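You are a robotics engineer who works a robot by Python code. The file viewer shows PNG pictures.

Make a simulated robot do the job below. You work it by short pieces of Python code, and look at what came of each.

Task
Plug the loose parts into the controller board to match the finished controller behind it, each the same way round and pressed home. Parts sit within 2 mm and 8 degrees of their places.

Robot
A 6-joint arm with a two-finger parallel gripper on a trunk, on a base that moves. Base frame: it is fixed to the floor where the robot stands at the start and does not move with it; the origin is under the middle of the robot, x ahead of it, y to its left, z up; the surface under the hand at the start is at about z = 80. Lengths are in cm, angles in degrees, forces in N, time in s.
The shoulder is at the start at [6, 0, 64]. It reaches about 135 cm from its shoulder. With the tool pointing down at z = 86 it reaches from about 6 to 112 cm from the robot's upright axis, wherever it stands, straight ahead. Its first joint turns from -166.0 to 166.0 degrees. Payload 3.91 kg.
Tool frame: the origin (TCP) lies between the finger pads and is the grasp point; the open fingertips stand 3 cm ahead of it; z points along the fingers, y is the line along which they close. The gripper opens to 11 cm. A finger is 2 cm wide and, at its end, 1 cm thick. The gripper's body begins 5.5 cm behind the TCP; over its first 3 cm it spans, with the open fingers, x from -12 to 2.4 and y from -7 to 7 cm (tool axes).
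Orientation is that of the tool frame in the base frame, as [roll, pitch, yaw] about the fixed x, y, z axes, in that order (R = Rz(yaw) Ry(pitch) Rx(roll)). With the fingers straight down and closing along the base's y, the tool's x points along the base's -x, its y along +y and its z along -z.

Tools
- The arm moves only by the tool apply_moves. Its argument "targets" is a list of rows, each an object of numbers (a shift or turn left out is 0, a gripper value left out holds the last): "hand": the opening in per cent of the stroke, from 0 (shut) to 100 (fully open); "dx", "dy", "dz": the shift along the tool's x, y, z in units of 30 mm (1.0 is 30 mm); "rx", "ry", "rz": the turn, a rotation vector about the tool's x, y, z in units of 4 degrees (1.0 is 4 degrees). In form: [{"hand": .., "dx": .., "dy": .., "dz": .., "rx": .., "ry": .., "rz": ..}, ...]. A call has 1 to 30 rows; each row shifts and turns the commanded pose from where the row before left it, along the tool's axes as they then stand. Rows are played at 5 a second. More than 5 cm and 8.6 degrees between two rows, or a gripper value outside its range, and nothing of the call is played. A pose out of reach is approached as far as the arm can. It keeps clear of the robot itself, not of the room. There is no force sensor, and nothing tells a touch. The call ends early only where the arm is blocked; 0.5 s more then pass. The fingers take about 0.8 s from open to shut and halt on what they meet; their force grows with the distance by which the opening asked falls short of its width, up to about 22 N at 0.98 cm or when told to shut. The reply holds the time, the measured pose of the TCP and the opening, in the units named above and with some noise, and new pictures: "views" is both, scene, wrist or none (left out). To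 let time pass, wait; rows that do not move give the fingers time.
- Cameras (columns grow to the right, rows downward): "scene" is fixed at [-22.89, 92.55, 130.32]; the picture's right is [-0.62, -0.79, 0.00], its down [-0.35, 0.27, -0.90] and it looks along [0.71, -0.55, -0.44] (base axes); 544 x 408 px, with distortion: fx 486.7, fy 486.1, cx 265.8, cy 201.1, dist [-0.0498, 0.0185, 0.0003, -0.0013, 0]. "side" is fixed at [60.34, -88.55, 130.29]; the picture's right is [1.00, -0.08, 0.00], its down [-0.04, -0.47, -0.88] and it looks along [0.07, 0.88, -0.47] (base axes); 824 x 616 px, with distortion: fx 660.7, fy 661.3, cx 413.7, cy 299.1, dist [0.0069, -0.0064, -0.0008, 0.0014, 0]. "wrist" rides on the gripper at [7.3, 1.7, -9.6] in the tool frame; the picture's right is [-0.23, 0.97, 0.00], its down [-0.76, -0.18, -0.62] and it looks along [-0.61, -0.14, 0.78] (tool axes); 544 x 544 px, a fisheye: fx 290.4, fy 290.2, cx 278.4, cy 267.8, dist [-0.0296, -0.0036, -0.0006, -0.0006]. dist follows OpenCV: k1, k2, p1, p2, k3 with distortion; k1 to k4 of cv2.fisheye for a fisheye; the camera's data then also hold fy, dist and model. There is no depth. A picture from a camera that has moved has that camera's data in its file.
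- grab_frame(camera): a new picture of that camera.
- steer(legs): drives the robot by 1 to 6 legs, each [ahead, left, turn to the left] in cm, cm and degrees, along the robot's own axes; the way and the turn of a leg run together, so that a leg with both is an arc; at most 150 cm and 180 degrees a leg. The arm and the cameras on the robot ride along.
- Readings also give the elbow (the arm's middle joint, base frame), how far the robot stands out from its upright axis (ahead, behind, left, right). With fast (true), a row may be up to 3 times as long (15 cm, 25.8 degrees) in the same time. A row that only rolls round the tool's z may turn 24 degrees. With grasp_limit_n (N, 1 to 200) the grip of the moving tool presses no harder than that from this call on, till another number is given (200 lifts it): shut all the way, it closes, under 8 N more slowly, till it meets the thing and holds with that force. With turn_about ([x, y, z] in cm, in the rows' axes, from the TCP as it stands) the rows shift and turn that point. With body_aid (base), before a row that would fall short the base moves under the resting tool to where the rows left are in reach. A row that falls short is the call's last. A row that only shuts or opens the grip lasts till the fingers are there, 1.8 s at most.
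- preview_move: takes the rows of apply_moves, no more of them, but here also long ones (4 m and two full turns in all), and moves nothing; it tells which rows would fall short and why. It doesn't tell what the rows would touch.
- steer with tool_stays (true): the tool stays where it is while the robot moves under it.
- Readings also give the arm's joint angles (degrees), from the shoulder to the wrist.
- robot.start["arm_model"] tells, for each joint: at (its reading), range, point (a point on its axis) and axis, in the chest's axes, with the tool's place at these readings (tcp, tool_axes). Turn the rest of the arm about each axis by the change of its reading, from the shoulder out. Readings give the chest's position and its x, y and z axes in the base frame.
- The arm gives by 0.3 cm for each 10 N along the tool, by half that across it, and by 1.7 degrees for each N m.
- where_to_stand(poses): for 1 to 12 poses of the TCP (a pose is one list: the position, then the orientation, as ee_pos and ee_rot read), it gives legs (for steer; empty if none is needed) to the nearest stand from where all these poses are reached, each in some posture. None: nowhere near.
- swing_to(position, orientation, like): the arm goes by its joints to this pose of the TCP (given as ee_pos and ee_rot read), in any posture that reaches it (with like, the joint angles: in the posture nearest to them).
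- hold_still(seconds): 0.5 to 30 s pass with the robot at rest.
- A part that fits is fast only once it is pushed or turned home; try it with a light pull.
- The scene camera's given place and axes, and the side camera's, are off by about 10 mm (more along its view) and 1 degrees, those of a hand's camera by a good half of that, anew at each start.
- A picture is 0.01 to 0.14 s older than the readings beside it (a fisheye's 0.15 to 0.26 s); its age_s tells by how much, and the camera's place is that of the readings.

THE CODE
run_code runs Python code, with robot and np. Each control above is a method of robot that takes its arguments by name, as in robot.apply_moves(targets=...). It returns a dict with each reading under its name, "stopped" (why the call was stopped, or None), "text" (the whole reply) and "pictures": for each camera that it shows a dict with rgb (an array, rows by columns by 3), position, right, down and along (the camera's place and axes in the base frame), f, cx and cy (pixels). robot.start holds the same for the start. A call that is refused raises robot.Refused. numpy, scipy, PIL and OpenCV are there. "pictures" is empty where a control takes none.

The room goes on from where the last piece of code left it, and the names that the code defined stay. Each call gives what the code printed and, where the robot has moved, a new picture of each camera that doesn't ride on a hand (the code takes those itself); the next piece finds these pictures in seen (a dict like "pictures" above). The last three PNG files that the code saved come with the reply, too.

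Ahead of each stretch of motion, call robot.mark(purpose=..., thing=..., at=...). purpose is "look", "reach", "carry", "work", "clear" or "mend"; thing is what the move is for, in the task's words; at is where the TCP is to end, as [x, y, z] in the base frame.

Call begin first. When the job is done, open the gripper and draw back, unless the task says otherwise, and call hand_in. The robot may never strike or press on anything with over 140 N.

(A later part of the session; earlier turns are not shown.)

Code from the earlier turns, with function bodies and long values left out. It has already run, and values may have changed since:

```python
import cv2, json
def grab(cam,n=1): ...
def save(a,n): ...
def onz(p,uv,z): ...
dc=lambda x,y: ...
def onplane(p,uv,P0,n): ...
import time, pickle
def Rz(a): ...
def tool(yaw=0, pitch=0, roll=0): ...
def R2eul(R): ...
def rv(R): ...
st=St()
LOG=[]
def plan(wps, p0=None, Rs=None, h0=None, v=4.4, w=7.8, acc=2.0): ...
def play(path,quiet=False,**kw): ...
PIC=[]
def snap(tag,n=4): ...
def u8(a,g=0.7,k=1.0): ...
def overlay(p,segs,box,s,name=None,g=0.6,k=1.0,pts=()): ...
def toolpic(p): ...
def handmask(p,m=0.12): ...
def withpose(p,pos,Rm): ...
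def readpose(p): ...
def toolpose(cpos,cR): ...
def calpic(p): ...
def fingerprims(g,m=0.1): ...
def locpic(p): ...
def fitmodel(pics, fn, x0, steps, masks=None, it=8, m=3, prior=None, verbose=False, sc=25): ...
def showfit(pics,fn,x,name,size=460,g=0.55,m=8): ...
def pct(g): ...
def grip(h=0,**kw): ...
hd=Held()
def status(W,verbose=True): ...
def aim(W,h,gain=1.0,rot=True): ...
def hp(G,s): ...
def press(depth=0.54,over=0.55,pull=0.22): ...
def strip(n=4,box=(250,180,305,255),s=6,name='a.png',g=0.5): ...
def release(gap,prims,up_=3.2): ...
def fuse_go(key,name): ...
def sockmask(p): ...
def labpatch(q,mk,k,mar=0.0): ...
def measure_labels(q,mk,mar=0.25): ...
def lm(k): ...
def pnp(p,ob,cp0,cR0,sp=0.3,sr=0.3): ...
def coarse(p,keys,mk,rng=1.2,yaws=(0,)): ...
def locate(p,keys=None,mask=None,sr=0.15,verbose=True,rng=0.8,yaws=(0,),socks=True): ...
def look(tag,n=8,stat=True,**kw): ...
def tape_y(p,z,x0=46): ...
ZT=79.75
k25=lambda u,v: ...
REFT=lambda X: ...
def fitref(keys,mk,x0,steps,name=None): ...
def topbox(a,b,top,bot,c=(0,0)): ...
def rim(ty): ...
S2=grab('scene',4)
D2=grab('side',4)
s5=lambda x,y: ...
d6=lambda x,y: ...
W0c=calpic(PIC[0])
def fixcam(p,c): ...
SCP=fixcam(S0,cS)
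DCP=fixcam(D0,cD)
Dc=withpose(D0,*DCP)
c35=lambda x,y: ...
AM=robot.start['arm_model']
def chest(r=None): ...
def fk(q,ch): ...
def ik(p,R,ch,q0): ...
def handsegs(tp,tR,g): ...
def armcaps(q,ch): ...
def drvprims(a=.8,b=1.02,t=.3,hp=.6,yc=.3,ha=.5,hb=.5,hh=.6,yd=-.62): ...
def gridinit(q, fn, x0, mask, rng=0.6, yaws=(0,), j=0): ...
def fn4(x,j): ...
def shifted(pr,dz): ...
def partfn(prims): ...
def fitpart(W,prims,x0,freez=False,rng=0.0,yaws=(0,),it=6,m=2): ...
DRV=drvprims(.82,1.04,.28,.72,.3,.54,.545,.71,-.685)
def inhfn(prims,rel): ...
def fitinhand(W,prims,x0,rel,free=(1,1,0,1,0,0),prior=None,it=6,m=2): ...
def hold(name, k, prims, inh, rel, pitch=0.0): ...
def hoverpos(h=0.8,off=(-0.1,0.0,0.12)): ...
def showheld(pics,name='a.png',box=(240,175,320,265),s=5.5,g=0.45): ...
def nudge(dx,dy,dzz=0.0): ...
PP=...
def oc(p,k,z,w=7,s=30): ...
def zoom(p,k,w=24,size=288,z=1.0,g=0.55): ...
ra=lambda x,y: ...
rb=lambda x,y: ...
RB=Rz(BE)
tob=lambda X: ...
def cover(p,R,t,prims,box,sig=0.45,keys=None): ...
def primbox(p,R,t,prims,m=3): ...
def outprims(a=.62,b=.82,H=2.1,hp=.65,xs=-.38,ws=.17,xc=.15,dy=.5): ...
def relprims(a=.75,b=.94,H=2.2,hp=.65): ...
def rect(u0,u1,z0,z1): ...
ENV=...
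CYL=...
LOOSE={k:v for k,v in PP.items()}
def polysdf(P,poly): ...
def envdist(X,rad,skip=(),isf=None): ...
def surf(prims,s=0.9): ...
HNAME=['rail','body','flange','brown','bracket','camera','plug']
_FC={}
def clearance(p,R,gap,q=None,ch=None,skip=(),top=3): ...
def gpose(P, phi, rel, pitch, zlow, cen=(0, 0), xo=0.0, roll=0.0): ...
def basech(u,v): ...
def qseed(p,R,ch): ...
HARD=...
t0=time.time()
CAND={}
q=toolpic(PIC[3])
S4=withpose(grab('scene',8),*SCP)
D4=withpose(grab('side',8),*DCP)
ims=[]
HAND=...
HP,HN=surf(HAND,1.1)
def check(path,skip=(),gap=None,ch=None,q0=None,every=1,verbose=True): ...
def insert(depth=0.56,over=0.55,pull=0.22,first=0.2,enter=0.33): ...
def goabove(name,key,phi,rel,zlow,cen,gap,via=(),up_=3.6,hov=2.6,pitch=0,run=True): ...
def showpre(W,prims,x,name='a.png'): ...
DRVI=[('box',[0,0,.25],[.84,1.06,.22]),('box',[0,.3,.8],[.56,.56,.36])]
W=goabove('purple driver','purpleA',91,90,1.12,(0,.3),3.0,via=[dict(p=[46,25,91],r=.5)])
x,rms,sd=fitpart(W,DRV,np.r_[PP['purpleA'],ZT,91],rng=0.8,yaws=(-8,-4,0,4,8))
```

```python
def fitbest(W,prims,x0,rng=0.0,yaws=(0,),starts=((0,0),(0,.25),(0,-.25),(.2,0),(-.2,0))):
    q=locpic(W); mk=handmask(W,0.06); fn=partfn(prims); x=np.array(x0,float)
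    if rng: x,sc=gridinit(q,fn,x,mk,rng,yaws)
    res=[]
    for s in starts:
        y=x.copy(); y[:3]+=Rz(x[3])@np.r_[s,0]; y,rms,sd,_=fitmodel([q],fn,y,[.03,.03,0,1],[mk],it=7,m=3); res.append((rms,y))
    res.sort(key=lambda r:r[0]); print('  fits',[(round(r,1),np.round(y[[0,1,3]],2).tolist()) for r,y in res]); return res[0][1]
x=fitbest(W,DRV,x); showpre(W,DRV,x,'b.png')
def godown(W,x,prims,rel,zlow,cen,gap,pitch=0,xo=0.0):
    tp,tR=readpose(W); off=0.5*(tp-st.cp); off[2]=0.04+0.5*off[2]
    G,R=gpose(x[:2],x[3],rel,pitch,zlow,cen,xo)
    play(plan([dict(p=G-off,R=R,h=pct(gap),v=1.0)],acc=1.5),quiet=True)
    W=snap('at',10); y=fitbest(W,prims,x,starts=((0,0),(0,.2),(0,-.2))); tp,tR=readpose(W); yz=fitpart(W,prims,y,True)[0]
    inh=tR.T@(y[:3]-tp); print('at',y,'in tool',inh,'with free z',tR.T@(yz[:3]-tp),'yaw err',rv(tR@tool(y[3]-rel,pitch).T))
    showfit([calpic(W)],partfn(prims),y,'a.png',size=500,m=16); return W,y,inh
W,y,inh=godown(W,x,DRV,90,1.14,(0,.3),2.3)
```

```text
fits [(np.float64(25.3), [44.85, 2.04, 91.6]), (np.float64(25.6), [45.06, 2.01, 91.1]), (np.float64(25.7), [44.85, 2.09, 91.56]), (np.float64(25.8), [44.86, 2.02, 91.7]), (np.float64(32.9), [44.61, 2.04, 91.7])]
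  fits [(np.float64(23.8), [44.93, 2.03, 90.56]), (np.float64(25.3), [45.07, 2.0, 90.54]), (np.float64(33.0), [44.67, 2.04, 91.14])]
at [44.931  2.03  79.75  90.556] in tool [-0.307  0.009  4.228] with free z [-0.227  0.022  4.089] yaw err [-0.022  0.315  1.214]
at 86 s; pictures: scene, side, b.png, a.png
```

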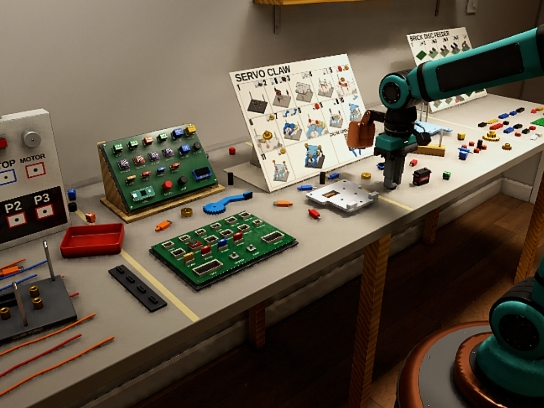

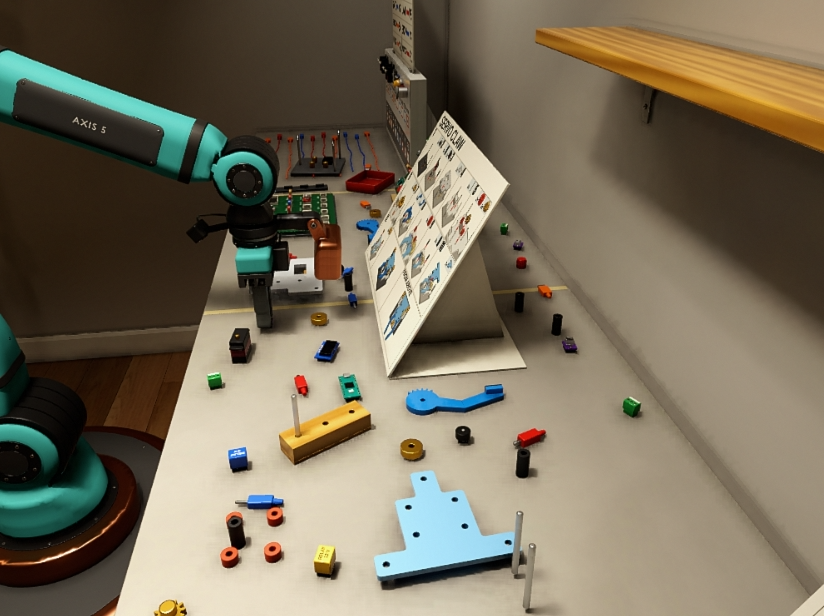

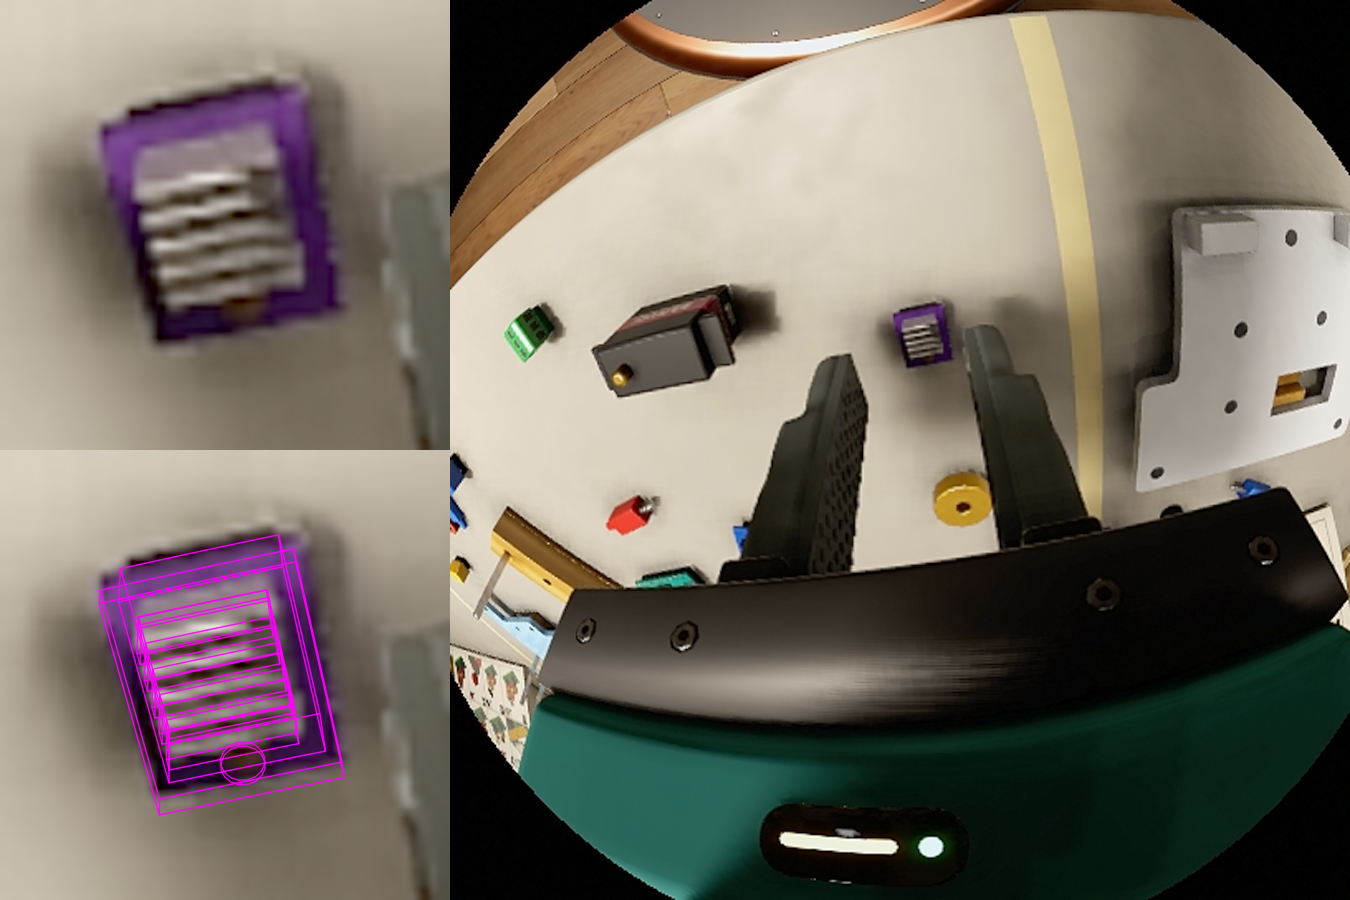

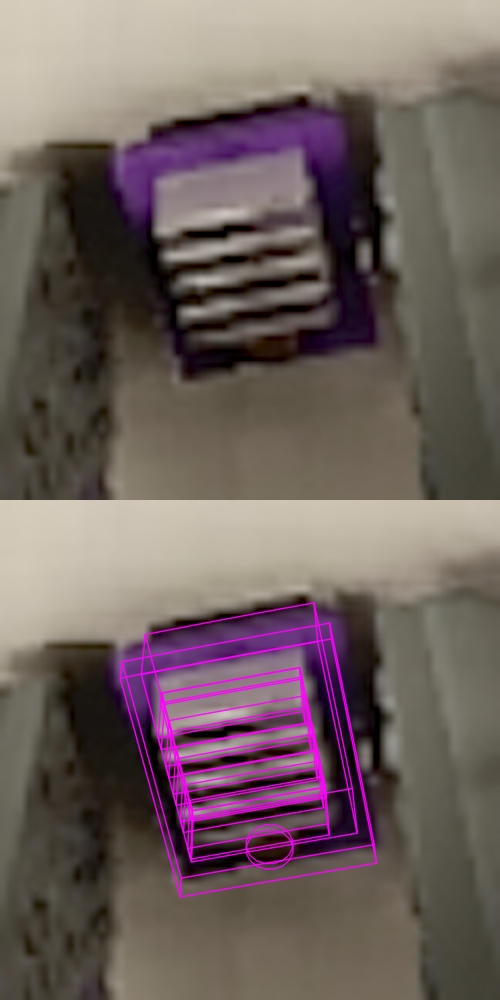

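```python
def chroma(p,k=8,gain=450):
    q=dict(p); f=np.asarray(p['flt'],np.float32)+k; q['flt']=((f/f.sum(-1,keepdims=True)-1/3)*gain+128).astype(np.float32); return q
def drvbox(a=.82,b=1.04,t=.28,hp=.72,yc=.3,ha=.54,hb=.545,hh=.71):
    one={i:200 for i in range(6)}; two={i:201 for i in range(6)}
    return [('box',[0,0,hp+t/2],[a,b,t/2],one),('box',[0,0,hp/2+.05],[.68,.88,hp/2-.05],{i:0 for i in range(6)}),('box',[0,yc,hp+t+hh/2],[ha,hb,hh/2],two)]
DRVB=drvbox()
def fitc(W,prims,x0,freez=False,rng=0,yaws=(0,),col=True,m=3):
    q=locpic(W); q=chroma(q) if col else q; mk=handmask(W,0.06); fn=partfn(prims); x=np.array(x0,float)
    if rng: x,sc=gridinit(q,fn,x,mk,rng,yaws)
    x,rms,sd,out=fitmodel([q],fn,x,[.03,.03,.04 if freez else 0,1],[mk],it=8,m=m); return x,rms,out
ims=[]
for Wx in PIC[-2:]:
    tp,tR=readpose(Wx); x,rms,out=fitc(Wx,DRVB,y+[-.15,0,0,0]); xz=fitc(Wx,DRVB,x,True)[0]; print(x,rms,tR.T@(x[:3]-tp),'free z',xz,tR.T@(xz[:3]-tp))
    ims.append(showfit([calpic(Wx)],partfn(DRVB),x,None,size=400,m=12)); ims.append(showfit([chroma(calpic(Wx))],partfn(DRVB),x,None,size=400,m=12,g=1))
save(np.hstack(ims),'a.png')
```

```text
[44.716  2.089 79.75  93.089] 16.063967875930615 [-0.378  0.299  6.735] free z [44.668  2.096 79.859 92.86 ] [-0.33   0.307  6.626]
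[44.773  2.073 79.75  92.261] 19.324871640630924 [-0.151  0.056  4.229] free z [44.624  2.103 80.042 92.393] [-0.     0.091  3.937]
at 86 s; pictures: a.png
```

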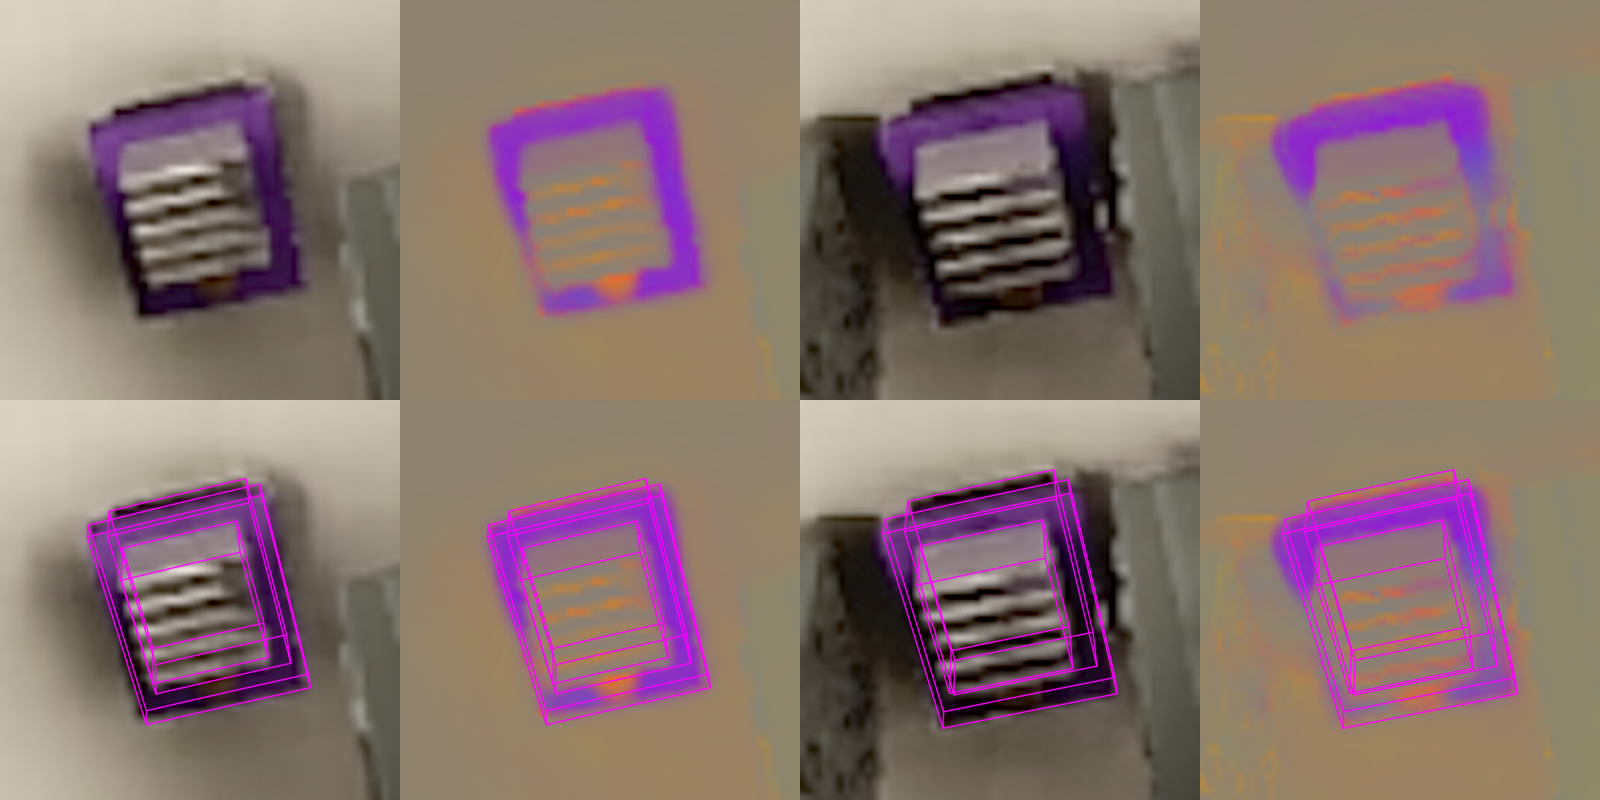

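```python
ZT=79.80
def carry(lift=6.0,via=(),h=0.8,off=(-0.08,0.0,0.1),name_='a.png',drop=3.0):
    H=hoverpos(h,off); robot.mark(purpose='carry',thing=hd.name,at=(H-[0,0,h+.55]).tolist())
    path=plan([dict(p=st.cp+[0,0,1.2],v=1.4,r=0),dict(p=st.cp+[0,0,lift],v=3.0)]+list(via)+[dict(p=H+[0,0,drop],R=hd.Rdes),dict(p=H,v=1.5)])
    c,_=check(path[2:],every=2,gap=max(st.last['finger_gap'],1)); assert c>0.6
    play(path); W=look('hover'); showheld(PIC[-3:],name_); return W
grip(0); W=snap('gripped',6); LOOSE.pop('purpleA')
hold('purple driver','DRV3',DRVB,[-0.10,0.0,4.15],90)
print(R2eul(hd.Rdes)); W=carry(via=[dict(p=[46,25,91],R=tool(-45),r=.5)])
```

```text
t 86.6 p [44.58  2.06 84.01] err [ 0.003 -0.036  0.164] rot err [-0.112  0.397  0.196] gap 1.0 q [-3.1, -17.5, 0.0, 130.8, 0.0, 67.0, 1.3]
[180.     0.    92.95]
rows 17 clear [(4.4, 0, 'finger', 'servo'), (7.6, 16, 'brown', 'board'), (10.8, 4, 'brown', 'sign'), (10.9, 0, 'finger', 'display')] q end [-50.   9.   0. 101.   0.  70. 137.] q6 min 70.0 
t 91.7 p [48.52 51.65 86.71] err [0.058 0.067 0.132] rot err [-0.105  0.095 -0.05 ] gap 1.0 q [-50.7, 8.8, 0.0, 101.3, -0.1, 69.9, 137.9]
locate hover socks 5 labels 7 coarse [ 0.003 -0.05 ] rms 0.075 tool-read [-0.001  0.039 -0.102] [-0.082 -0.038  0.004]
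   plug-socket (board axes) [0.066 0.125 0.65 ] rot [-0.197  0.082 -0.047] actual-cmd [-0.015  0.143 -0.05 ]
at 92 s; pictures: scene, side, a.png
```

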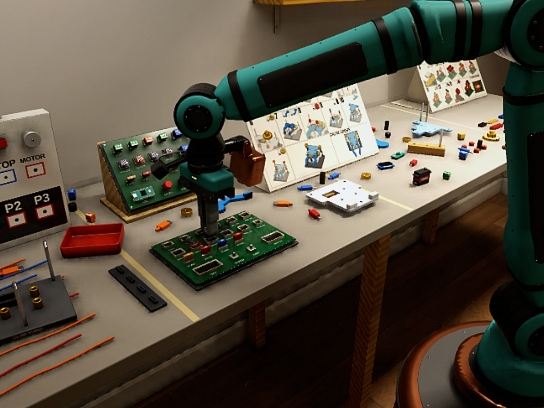

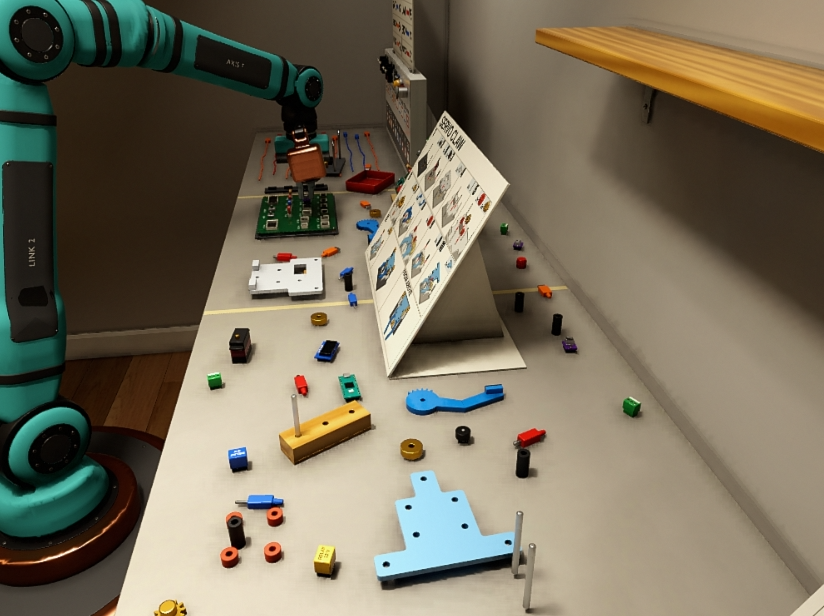

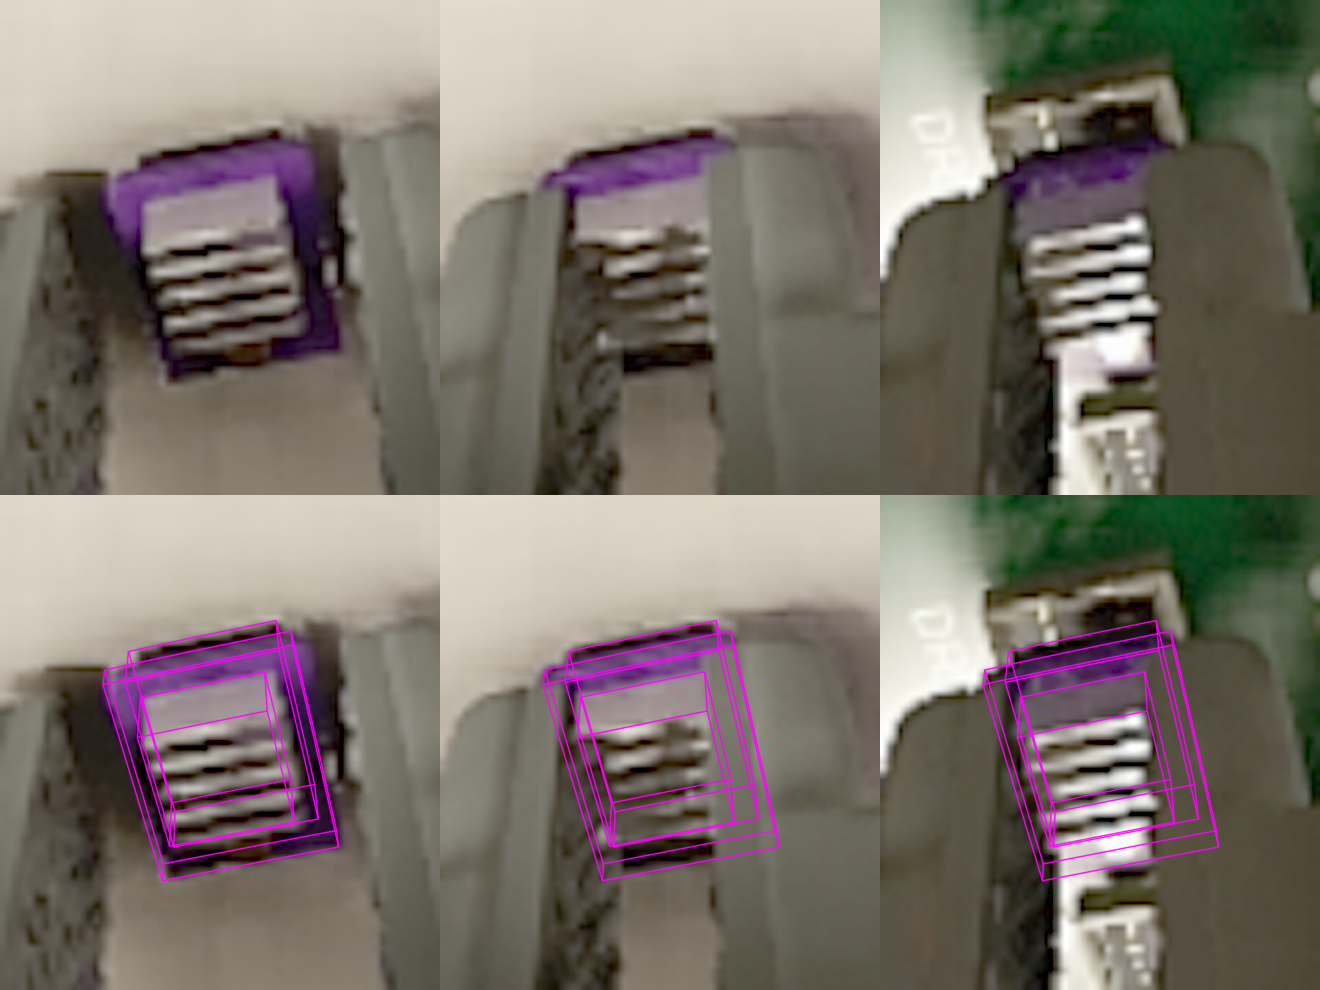

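```python
ok=insert(); print(ok); strip(5,box=(240,175,320,265),s=4)
```

```text
plug-socket (board axes) [-0.055 -0.051  0.284] rot [ 0.089 -0.151 -0.035] actual-cmd [-0.078  0.083  0.034]
   plug-socket (board axes) [ 0.022 -0.043 -0.07 ] rot [ 0.108 -0.164 -0.051] actual-cmd [-0.045  0.05   0.295]
   plug-socket (board axes) [ 0.078 -0.096 -0.251] rot [ 0.13  -0.173 -0.054] actual-cmd [ 0.043 -0.055  0.114]
   plug-socket (board axes) [ 0.016 -0.022 -0.687] rot [ 0.23  -0.032  0.001] actual-cmd [-0.012  0.01   0.457]
   plug-socket (board axes) [ 0.015 -0.022 -0.685] rot [ 0.166 -0.147 -0.045] actual-cmd [-0.021  0.014 -0.183]
pressed to -0.687 force 14 N; after pull -0.685 pull 7 N
True
at 96 s; pictures: scene, side, a.png
```

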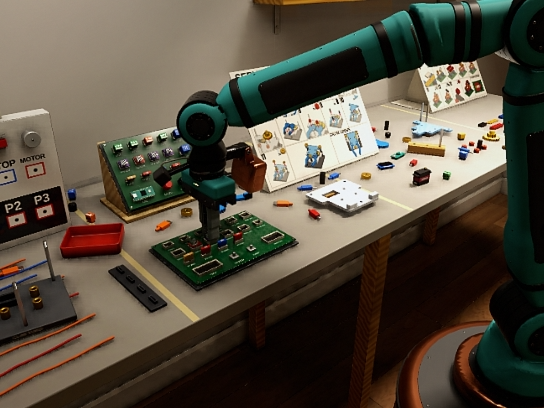

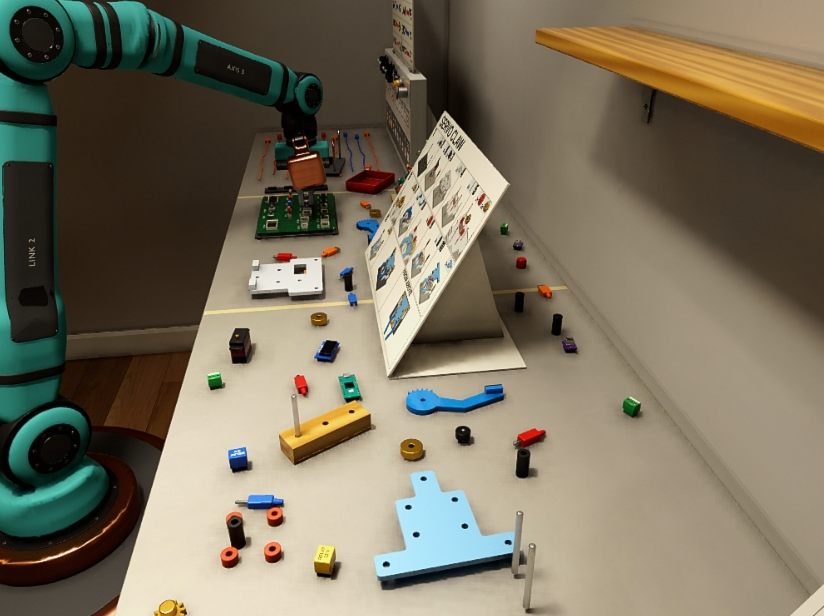

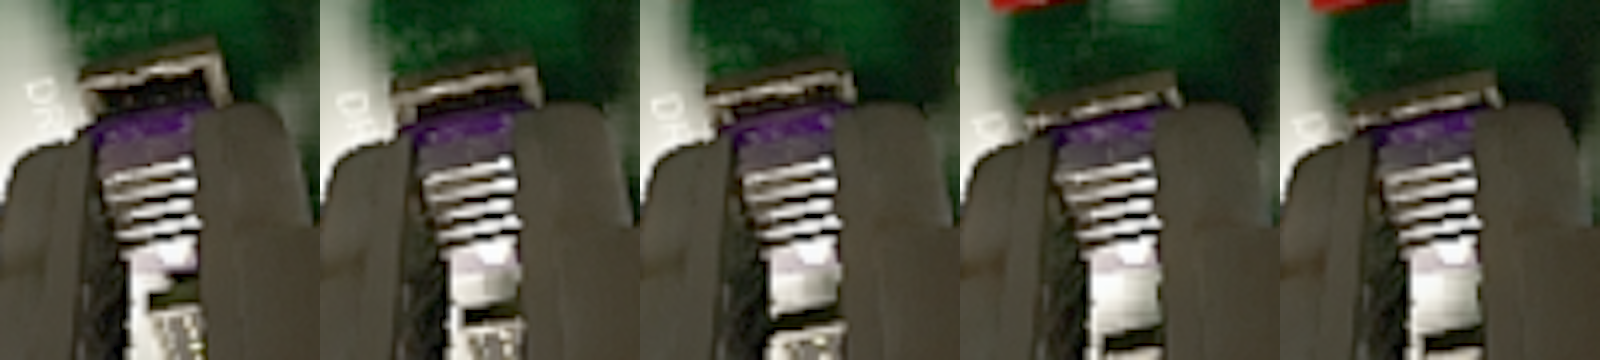

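```python
ZT=79.86
release(2.2,DRVI)
W=goabove('display','display',-14,90,0.72,(0,0),3.9,via=[dict(p=[51,20,91.5],r=.5)])
def disprims(a=1.2,b=2.2,t=.28,hp=.72,xs=.16,sa_=.8,sb_=1.9,sh=.24):
    return [('box',[0,0,hp+t/2],[a,b,t/2]),('box',[0,0,hp/2+.05],[.9,1.92,hp/2-.05]),('box',[xs,0,hp+t+sh/2],[sa_,sb_,sh/2])]
DIS=disprims()
x,rms,_=fitc(W,DIS,np.r_[PP['display'],ZT,-14],rng=0.7,yaws=(-4,0,4),col=False); print(x,rms)
fn=lambda x,j:(Rz(x[3]),x[:3],disprims(x[4],x[5],.28,.72,x[6],x[7],x[8],x[9]))
xx,rms,sd,_=fitmodel([calpic(W)],fn,np.r_[x,1.2,2.2,.16,.8,1.9,.24],[.03,.03,0,1,.03,.03,.03,.03,.03,0],[handmask(W)],it=8); print(xx,rms)
showpre(W,disprims(xx[4],xx[5],.28,.72,*xx[6:]),xx[:4])
```

```text
rows 19 clear [(5.8, 18, 'finger', 'sign'), (5.8, 18, 'finger', 'signfoot'), (5.9, 10, 'finger', 'spacer6'), (6.4, 16, 'finger', 'servo')] q end [  9.  -8.   0. 120.   0.  67.  95.] q6 min 67.0 
t 101.6 p [54.45 -7.35 86.24] err [ 0.15 -0.15  0.06] rot err [ 0.097 -0.024  0.1  ] gap 3.9 q [8.6, -8.0, 0.0, 120.2, 0.1, 67.7, 95.2]
[ 54.864  -7.292  79.86  -21.495] 55.44361934630021
[ 54.8    -7.125  79.86  -24.818   1.505   2.08    0.296   0.647   2.043   0.24 ] 52.353599537620454
at 102 s; pictures: scene, side, a.png
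```

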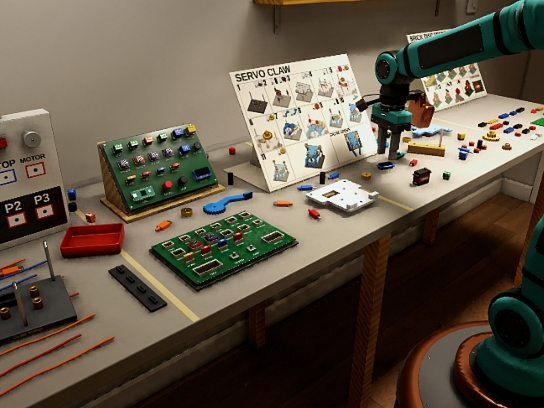

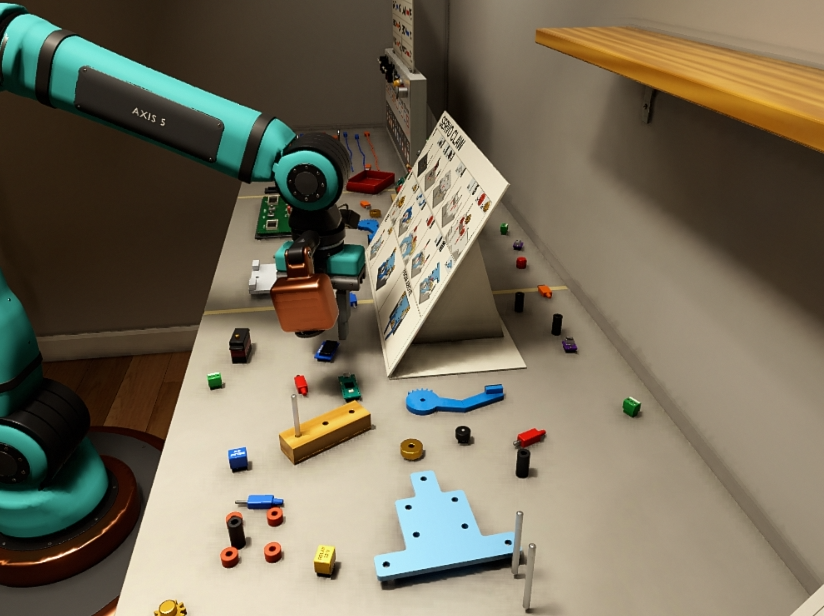

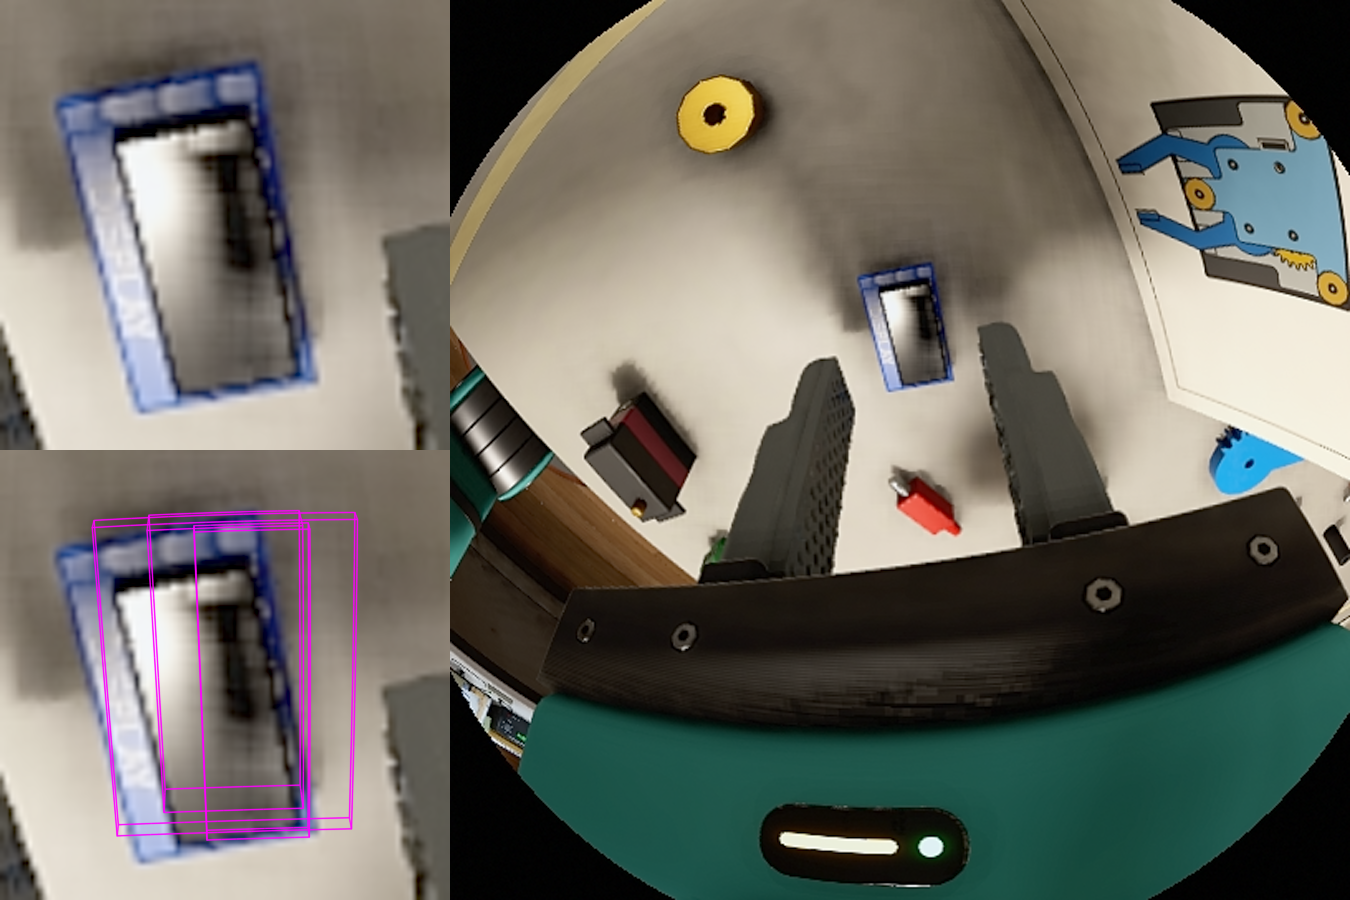

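```python
def disprims(a=1.2,b=2.2,xs=.16,sa_=.8,sb_=1.9,sh=.24,t=.28,hp=.72):
    return [('box',[0,0,hp+t/2],[a,b,t/2],{i:200 for i in range(6)}),('box',[0,0,hp/2+.05],[.9,1.92,hp/2-.05],{i:0 for i in range(6)}),('box',[xs,0,hp+t+sh/2],[sa_,sb_,sh/2],{i:201 for i in range(6)})]
DIS=disprims()
x,rms,_=fitc(W,DIS,np.r_[PP['display'],ZT,-14],rng=0.4); print(x,rms)
fn=lambda x,j:(Rz(x[3]),x[:3],disprims(*x[4:]))
xx,rms,sd,_=fitmodel([chroma(calpic(W))],fn,np.r_[x,1.2,2.2,.16,.8,1.9,.24],[.03,.03,0,1,.03,.03,.03,.03,.03,.03],[handmask(W)],it=8); print(xx,rms)
DIS=disprims(*xx[4:]); x=xx[:4]
save(np.hstack([showfit([calpic(W)],partfn(DIS),x,None,size=500),showfit([chroma(calpic(W))],partfn(DIS),x,None,size=500,g=1),showfit([W0c],partfn(DIS),x,None,size=500)]),'a.png')
```

```text
[ 54.316  -7.105  79.86  -15.878] 17.73909086880353
[ 54.315  -7.11   79.86  -15.973   1.23    2.207   0.197   0.773   1.639   0.491] 15.478095983744138
at 102 s; pictures: a.png
```

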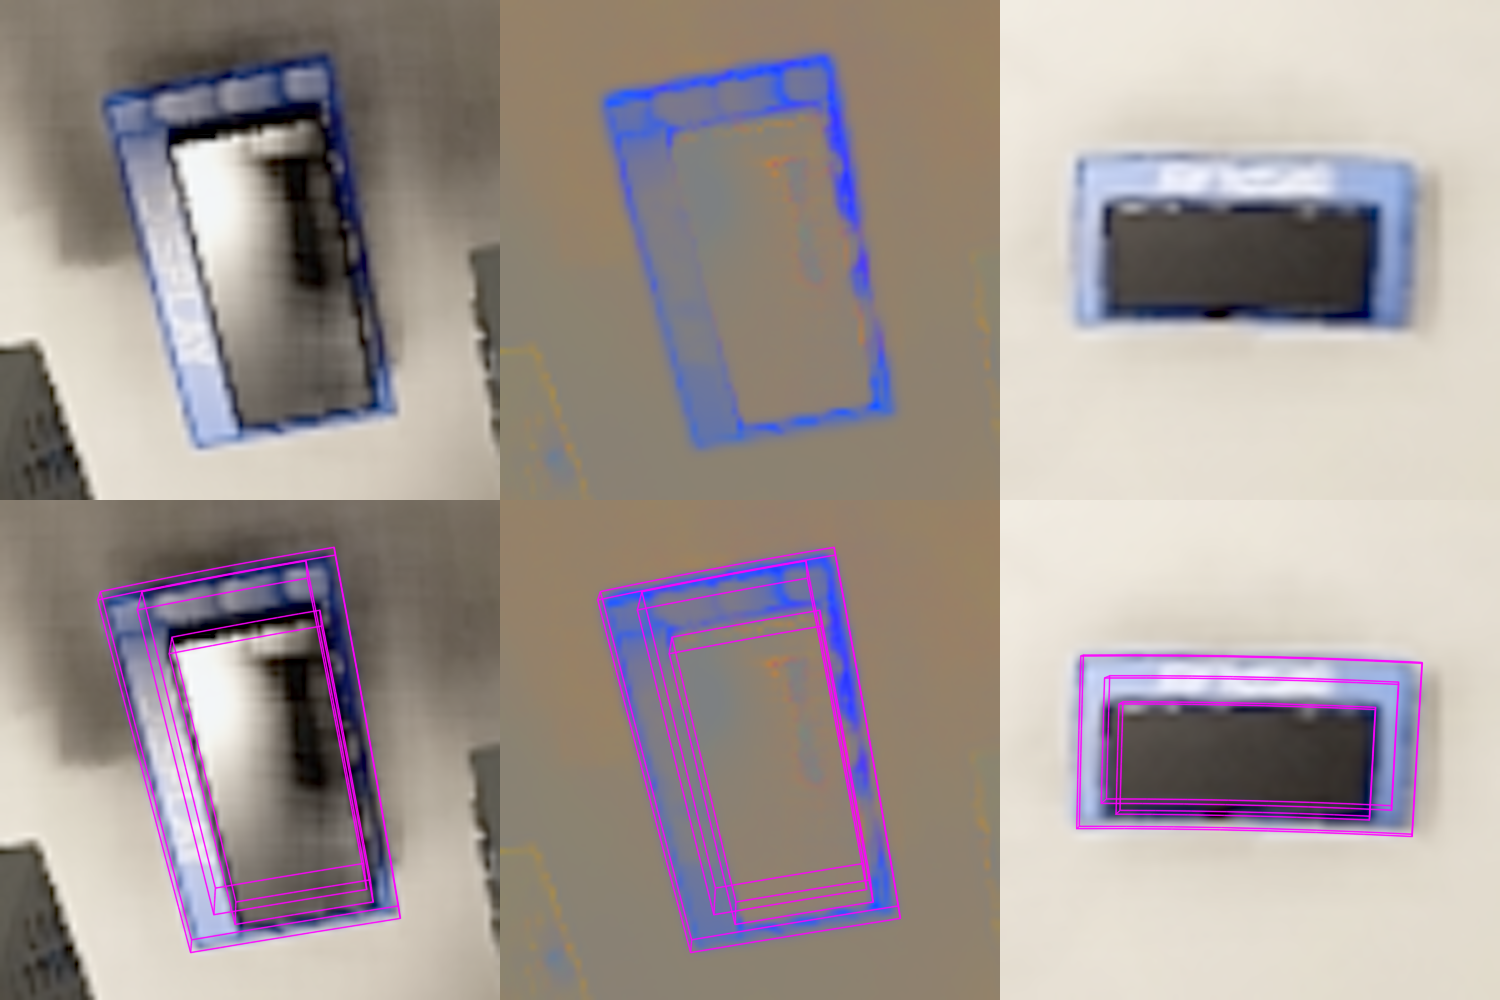

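```python
DIS=disprims(1.2,2.19,.19,.78,1.68,.35)
def godown(W,x,prims,rel,zlow,cen,gap,pitch=0,xo=0.0,col=True):
    tp,tR=readpose(W); off=0.5*(tp-st.cp); off[2]=0.04+0.5*off[2]
    G,R=gpose(x[:2],x[3],rel,pitch,zlow,cen,xo)
    play(plan([dict(p=G-off,R=R,h=pct(gap),v=1.0)],acc=1.5),quiet=True)
    W=snap('at',10); y,rms,_=fitc(W,prims,x,rng=0.25,col=col); tp,tR=readpose(W); yz=fitc(W,prims,y,True,col=col)[0]
    inh=tR.T@(y[:3]-tp); print('at',y,round(rms,1),'in tool',inh,'with free z',tR.T@(yz[:3]-tp),'yaw err',rv(tR@tool(y[3]-rel,pitch).T),'read-cmd',tp-st.cp)
    save(np.hstack([showfit([calpic(W)],partfn(prims),y,None,size=500,m=12),showfit([chroma(calpic(W))],partfn(prims),y,None,size=500,m=12,g=1)]),'a.png'); return W,y,inh
W,y,inh=godown(W,x,DIS,90,0.70,(0,0),3.3)
```

```text
at [ 54.303  -7.127  79.86  -16.05 ] 21.7 in tool [-0.101  0.116  3.588] with free z [-0.065  0.127  3.505] yaw err [0.153 0.17  0.103] read-cmd [-0.033  0.048 -0.056]
at 103 s; pictures: scene, side, a.png
```

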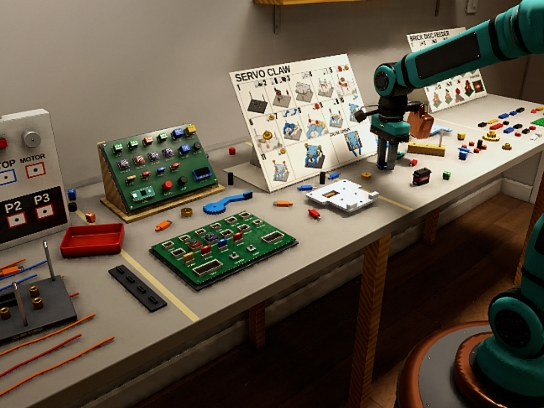

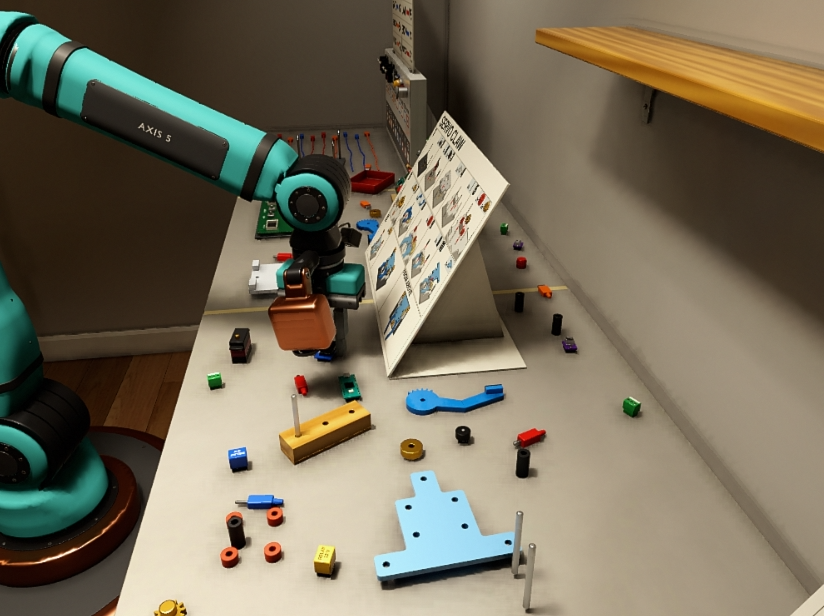

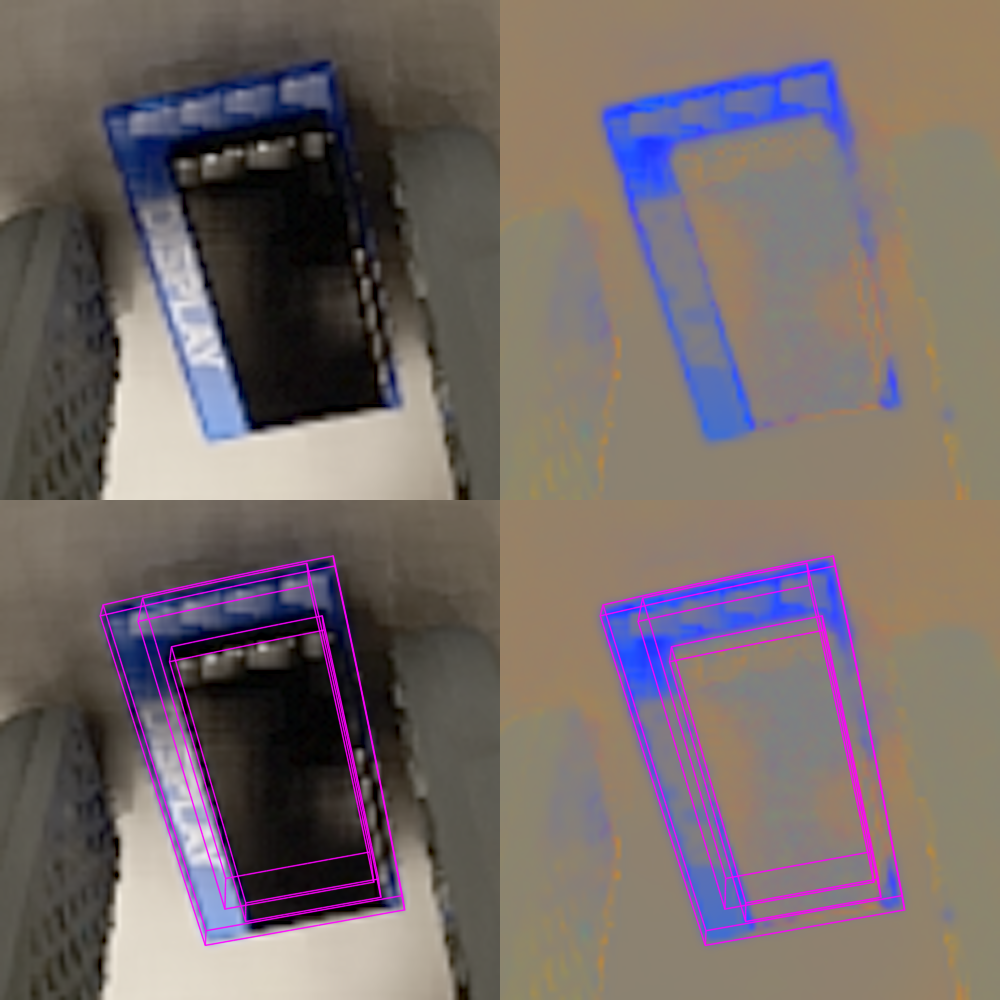

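```python
play([(st.cp+[0,0,0.08],st.cR.copy(),pct(2.9)),(st.cp+[0,0,0.08],st.cR.copy(),pct(2.9))],quiet=True) if False else None
play([(st.cp+[0,0,0.07],st.cR.copy(),0.)]); W=snap('gripped',8); LOOSE.pop('display')
y2,rms,_=fitc(W,DIS,y); tp,tR=readpose(W); inh2=tR.T@(y2[:3]-tp); print(y2,inh2,tp-st.cp)
hold('display','DIS1',DIS,[inh2[0],0.0,inh2[2]],90)
W=carry(via=[dict(p=[47,15,91],r=.5)])
```

```text
t 104.0 p [54.34 -6.9  83.54] err [ 0.077  0.156 -0.034] rot err [ 0.151  0.165 -0.027] gap 2.32 q [8.3, -7.2, 0.0, 122.4, 0.2, 64.9, 97.6]
[ 54.344  -7.089  79.86  -15.369] [-0.15   0.06   3.702] [ 0.081  0.116 -0.011]
rows 16 clear [(7.2, 0, 'finger', 'cpu'), (7.2, 0, 'finger', 'servo'), (7.9, 15, 'rail', 'board'), (8.4, 4, 'finger', 'spacer6')] q end [-49.  -2.   0. 115.   0.  67. 136.] q6 min 67.0 
t 108.9 p [41.97 41.51 86.19] err [ 0.116 -0.141  0.06 ] rot err [-0.011  0.2    0.35 ] gap 2.32 q [-49.1, -2.2, 0.0, 114.5, 0.2, 67.7, 135.9]
locate hover socks 6 labels 11 coarse [ 0.003 -0.05 ] rms 0.062 tool-read [ 0.012  0.031 -0.038] [ 0.028  0.19  -0.048]
   plug-socket (board axes) [ 0.126 -0.124  0.694] rot [0.016 0.371 0.258] actual-cmd [ 0.075 -0.118 -0.006]
at 109 s; pictures: scene, side, a.png
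```

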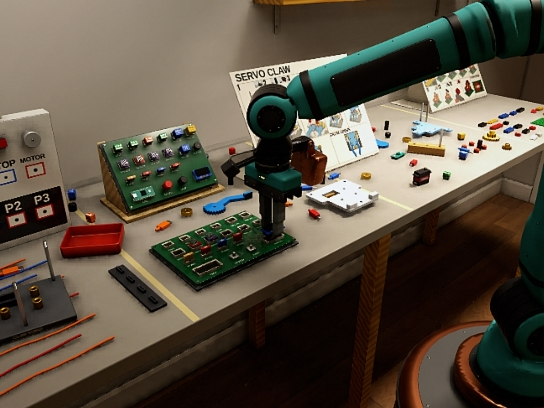

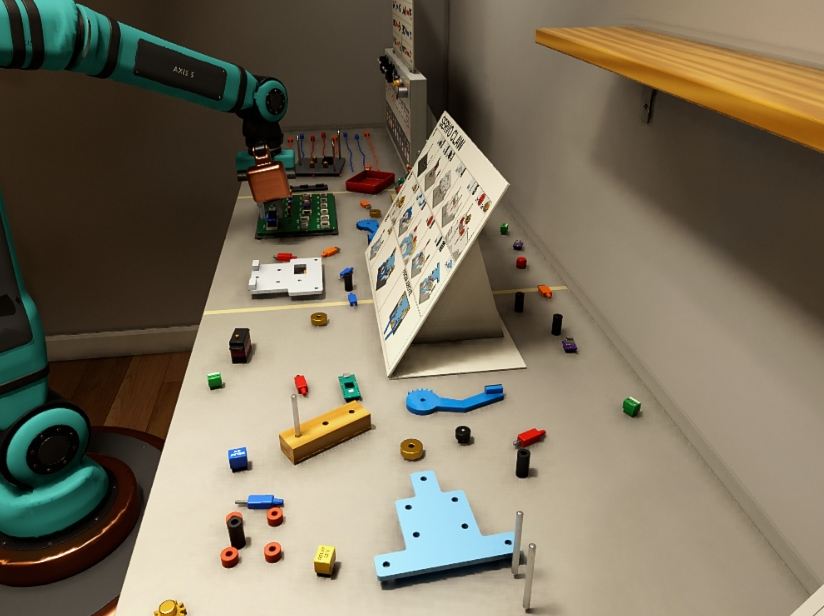

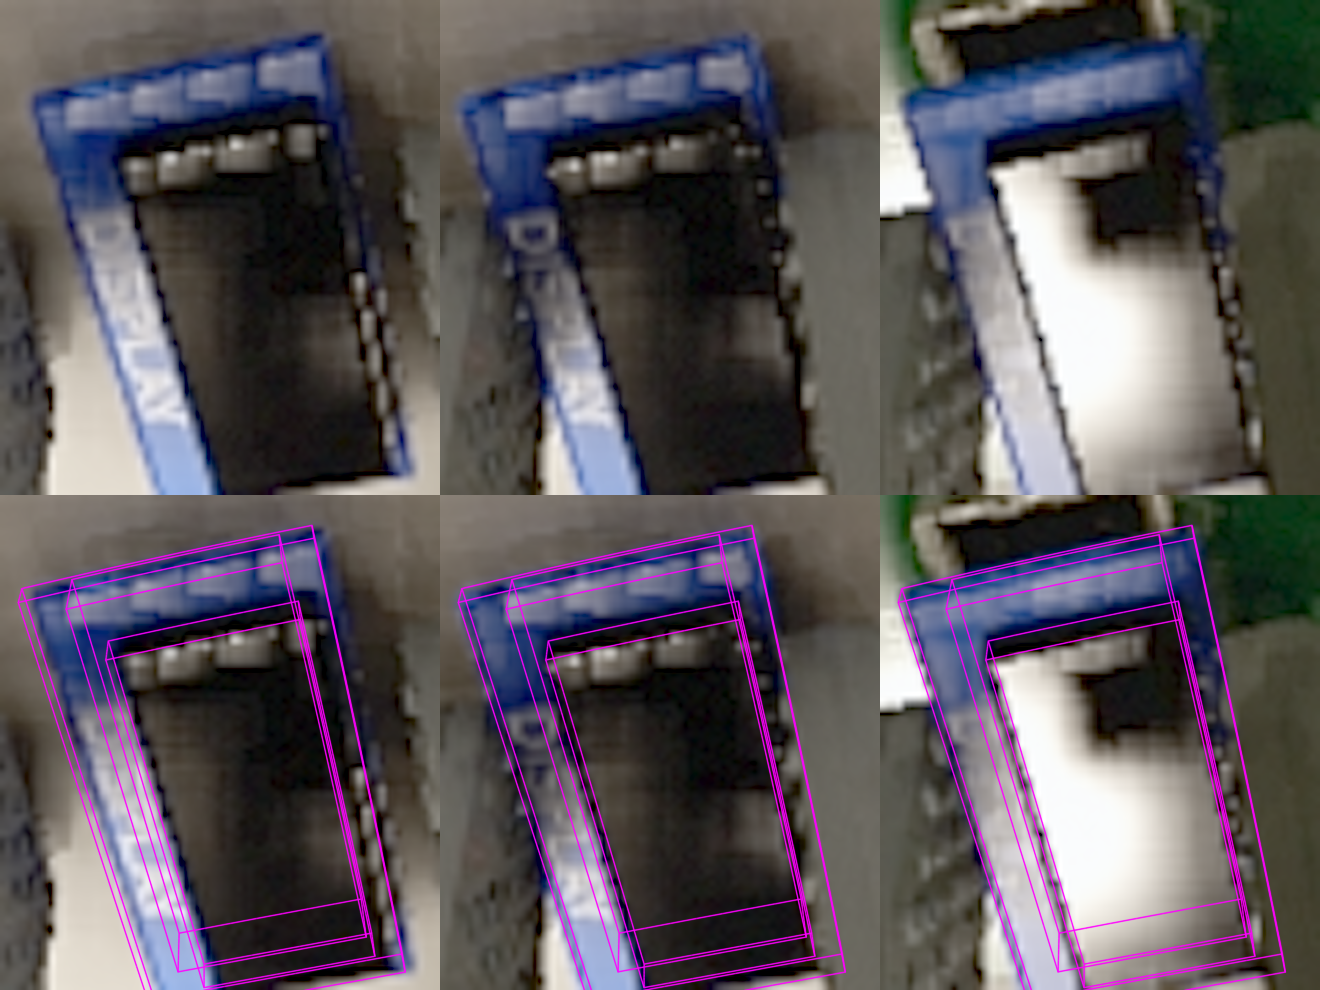

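```python
def insert(depth=0.56,over=0.58,pull=0.2,first=0.22,enter=0.33):
    W=PIC[-1]; p_,R_=aim(W,first)
    play(plan([dict(p=p_,R=R_,v=0.5)],acc=1.5),quiet=True); W=look('mouth',verbose=False)
    e=status(W,False)[0]
    if np.abs(e[:2]).max()>0.17:
        p_,R_=aim(W,0.12,rot=False); play(plan([dict(p=p_,R=R_,v=0.3)],acc=1),quiet=True); W=look('mouth',verbose=False)
    e,er,tp,tR=status(W,False); hd.free=(tp-st.cp)[2]
    robot.mark(purpose='work',thing=hd.name,at=(tp-[0,0,e[2]+depth]).tolist())
    p_,R_=aim(W,-enter,rot=False,gain=0.8); play(plan([dict(p=p_,R=R_,v=0.3)],acc=1),quiet=True); LOG[-1]['contact']=True
    W=look('in',verbose=False); e,er,tp,tR=status(W,False)
    for i in range(2):
        if e[2]>-enter+0.14 and np.abs(e[:2]).max()>0.06: W=nudge(*(-1.2*e[:2])); e=status(W,False)[0]
    if e[2]>-0.05: print('NOT IN'); return False
    return press(depth,over,pull)
hd.plug[:2]=[-0.17,0.02]
ok=insert(); print(ok); strip(5,box=(235,160,325,280),s=3.5)
```

```text
plug-socket (board axes) [-0.069  0.005  0.271] rot [ 0.034 -0.267 -0.263] actual-cmd [-0.011 -0.118  0.045]
   plug-socket (board axes) [-0.021  0.043 -0.273] rot [ 0.062 -0.299 -0.234] actual-cmd [-0.022 -0.078  0.101]
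   plug-socket (board axes) [ 0.016 -0.01  -0.696] rot [ 0.107 -0.205 -0.194] actual-cmd [ 0.024 -0.133  0.489]
   plug-socket (board axes) [ 0.019 -0.011 -0.701] rot [-0.009 -0.198 -0.141] actual-cmd [ 0.027 -0.126 -0.161]
pressed to -0.696 force 15 N; after pull -0.701 pull 7 N
True
at 113 s; pictures: scene, side, a.png
```

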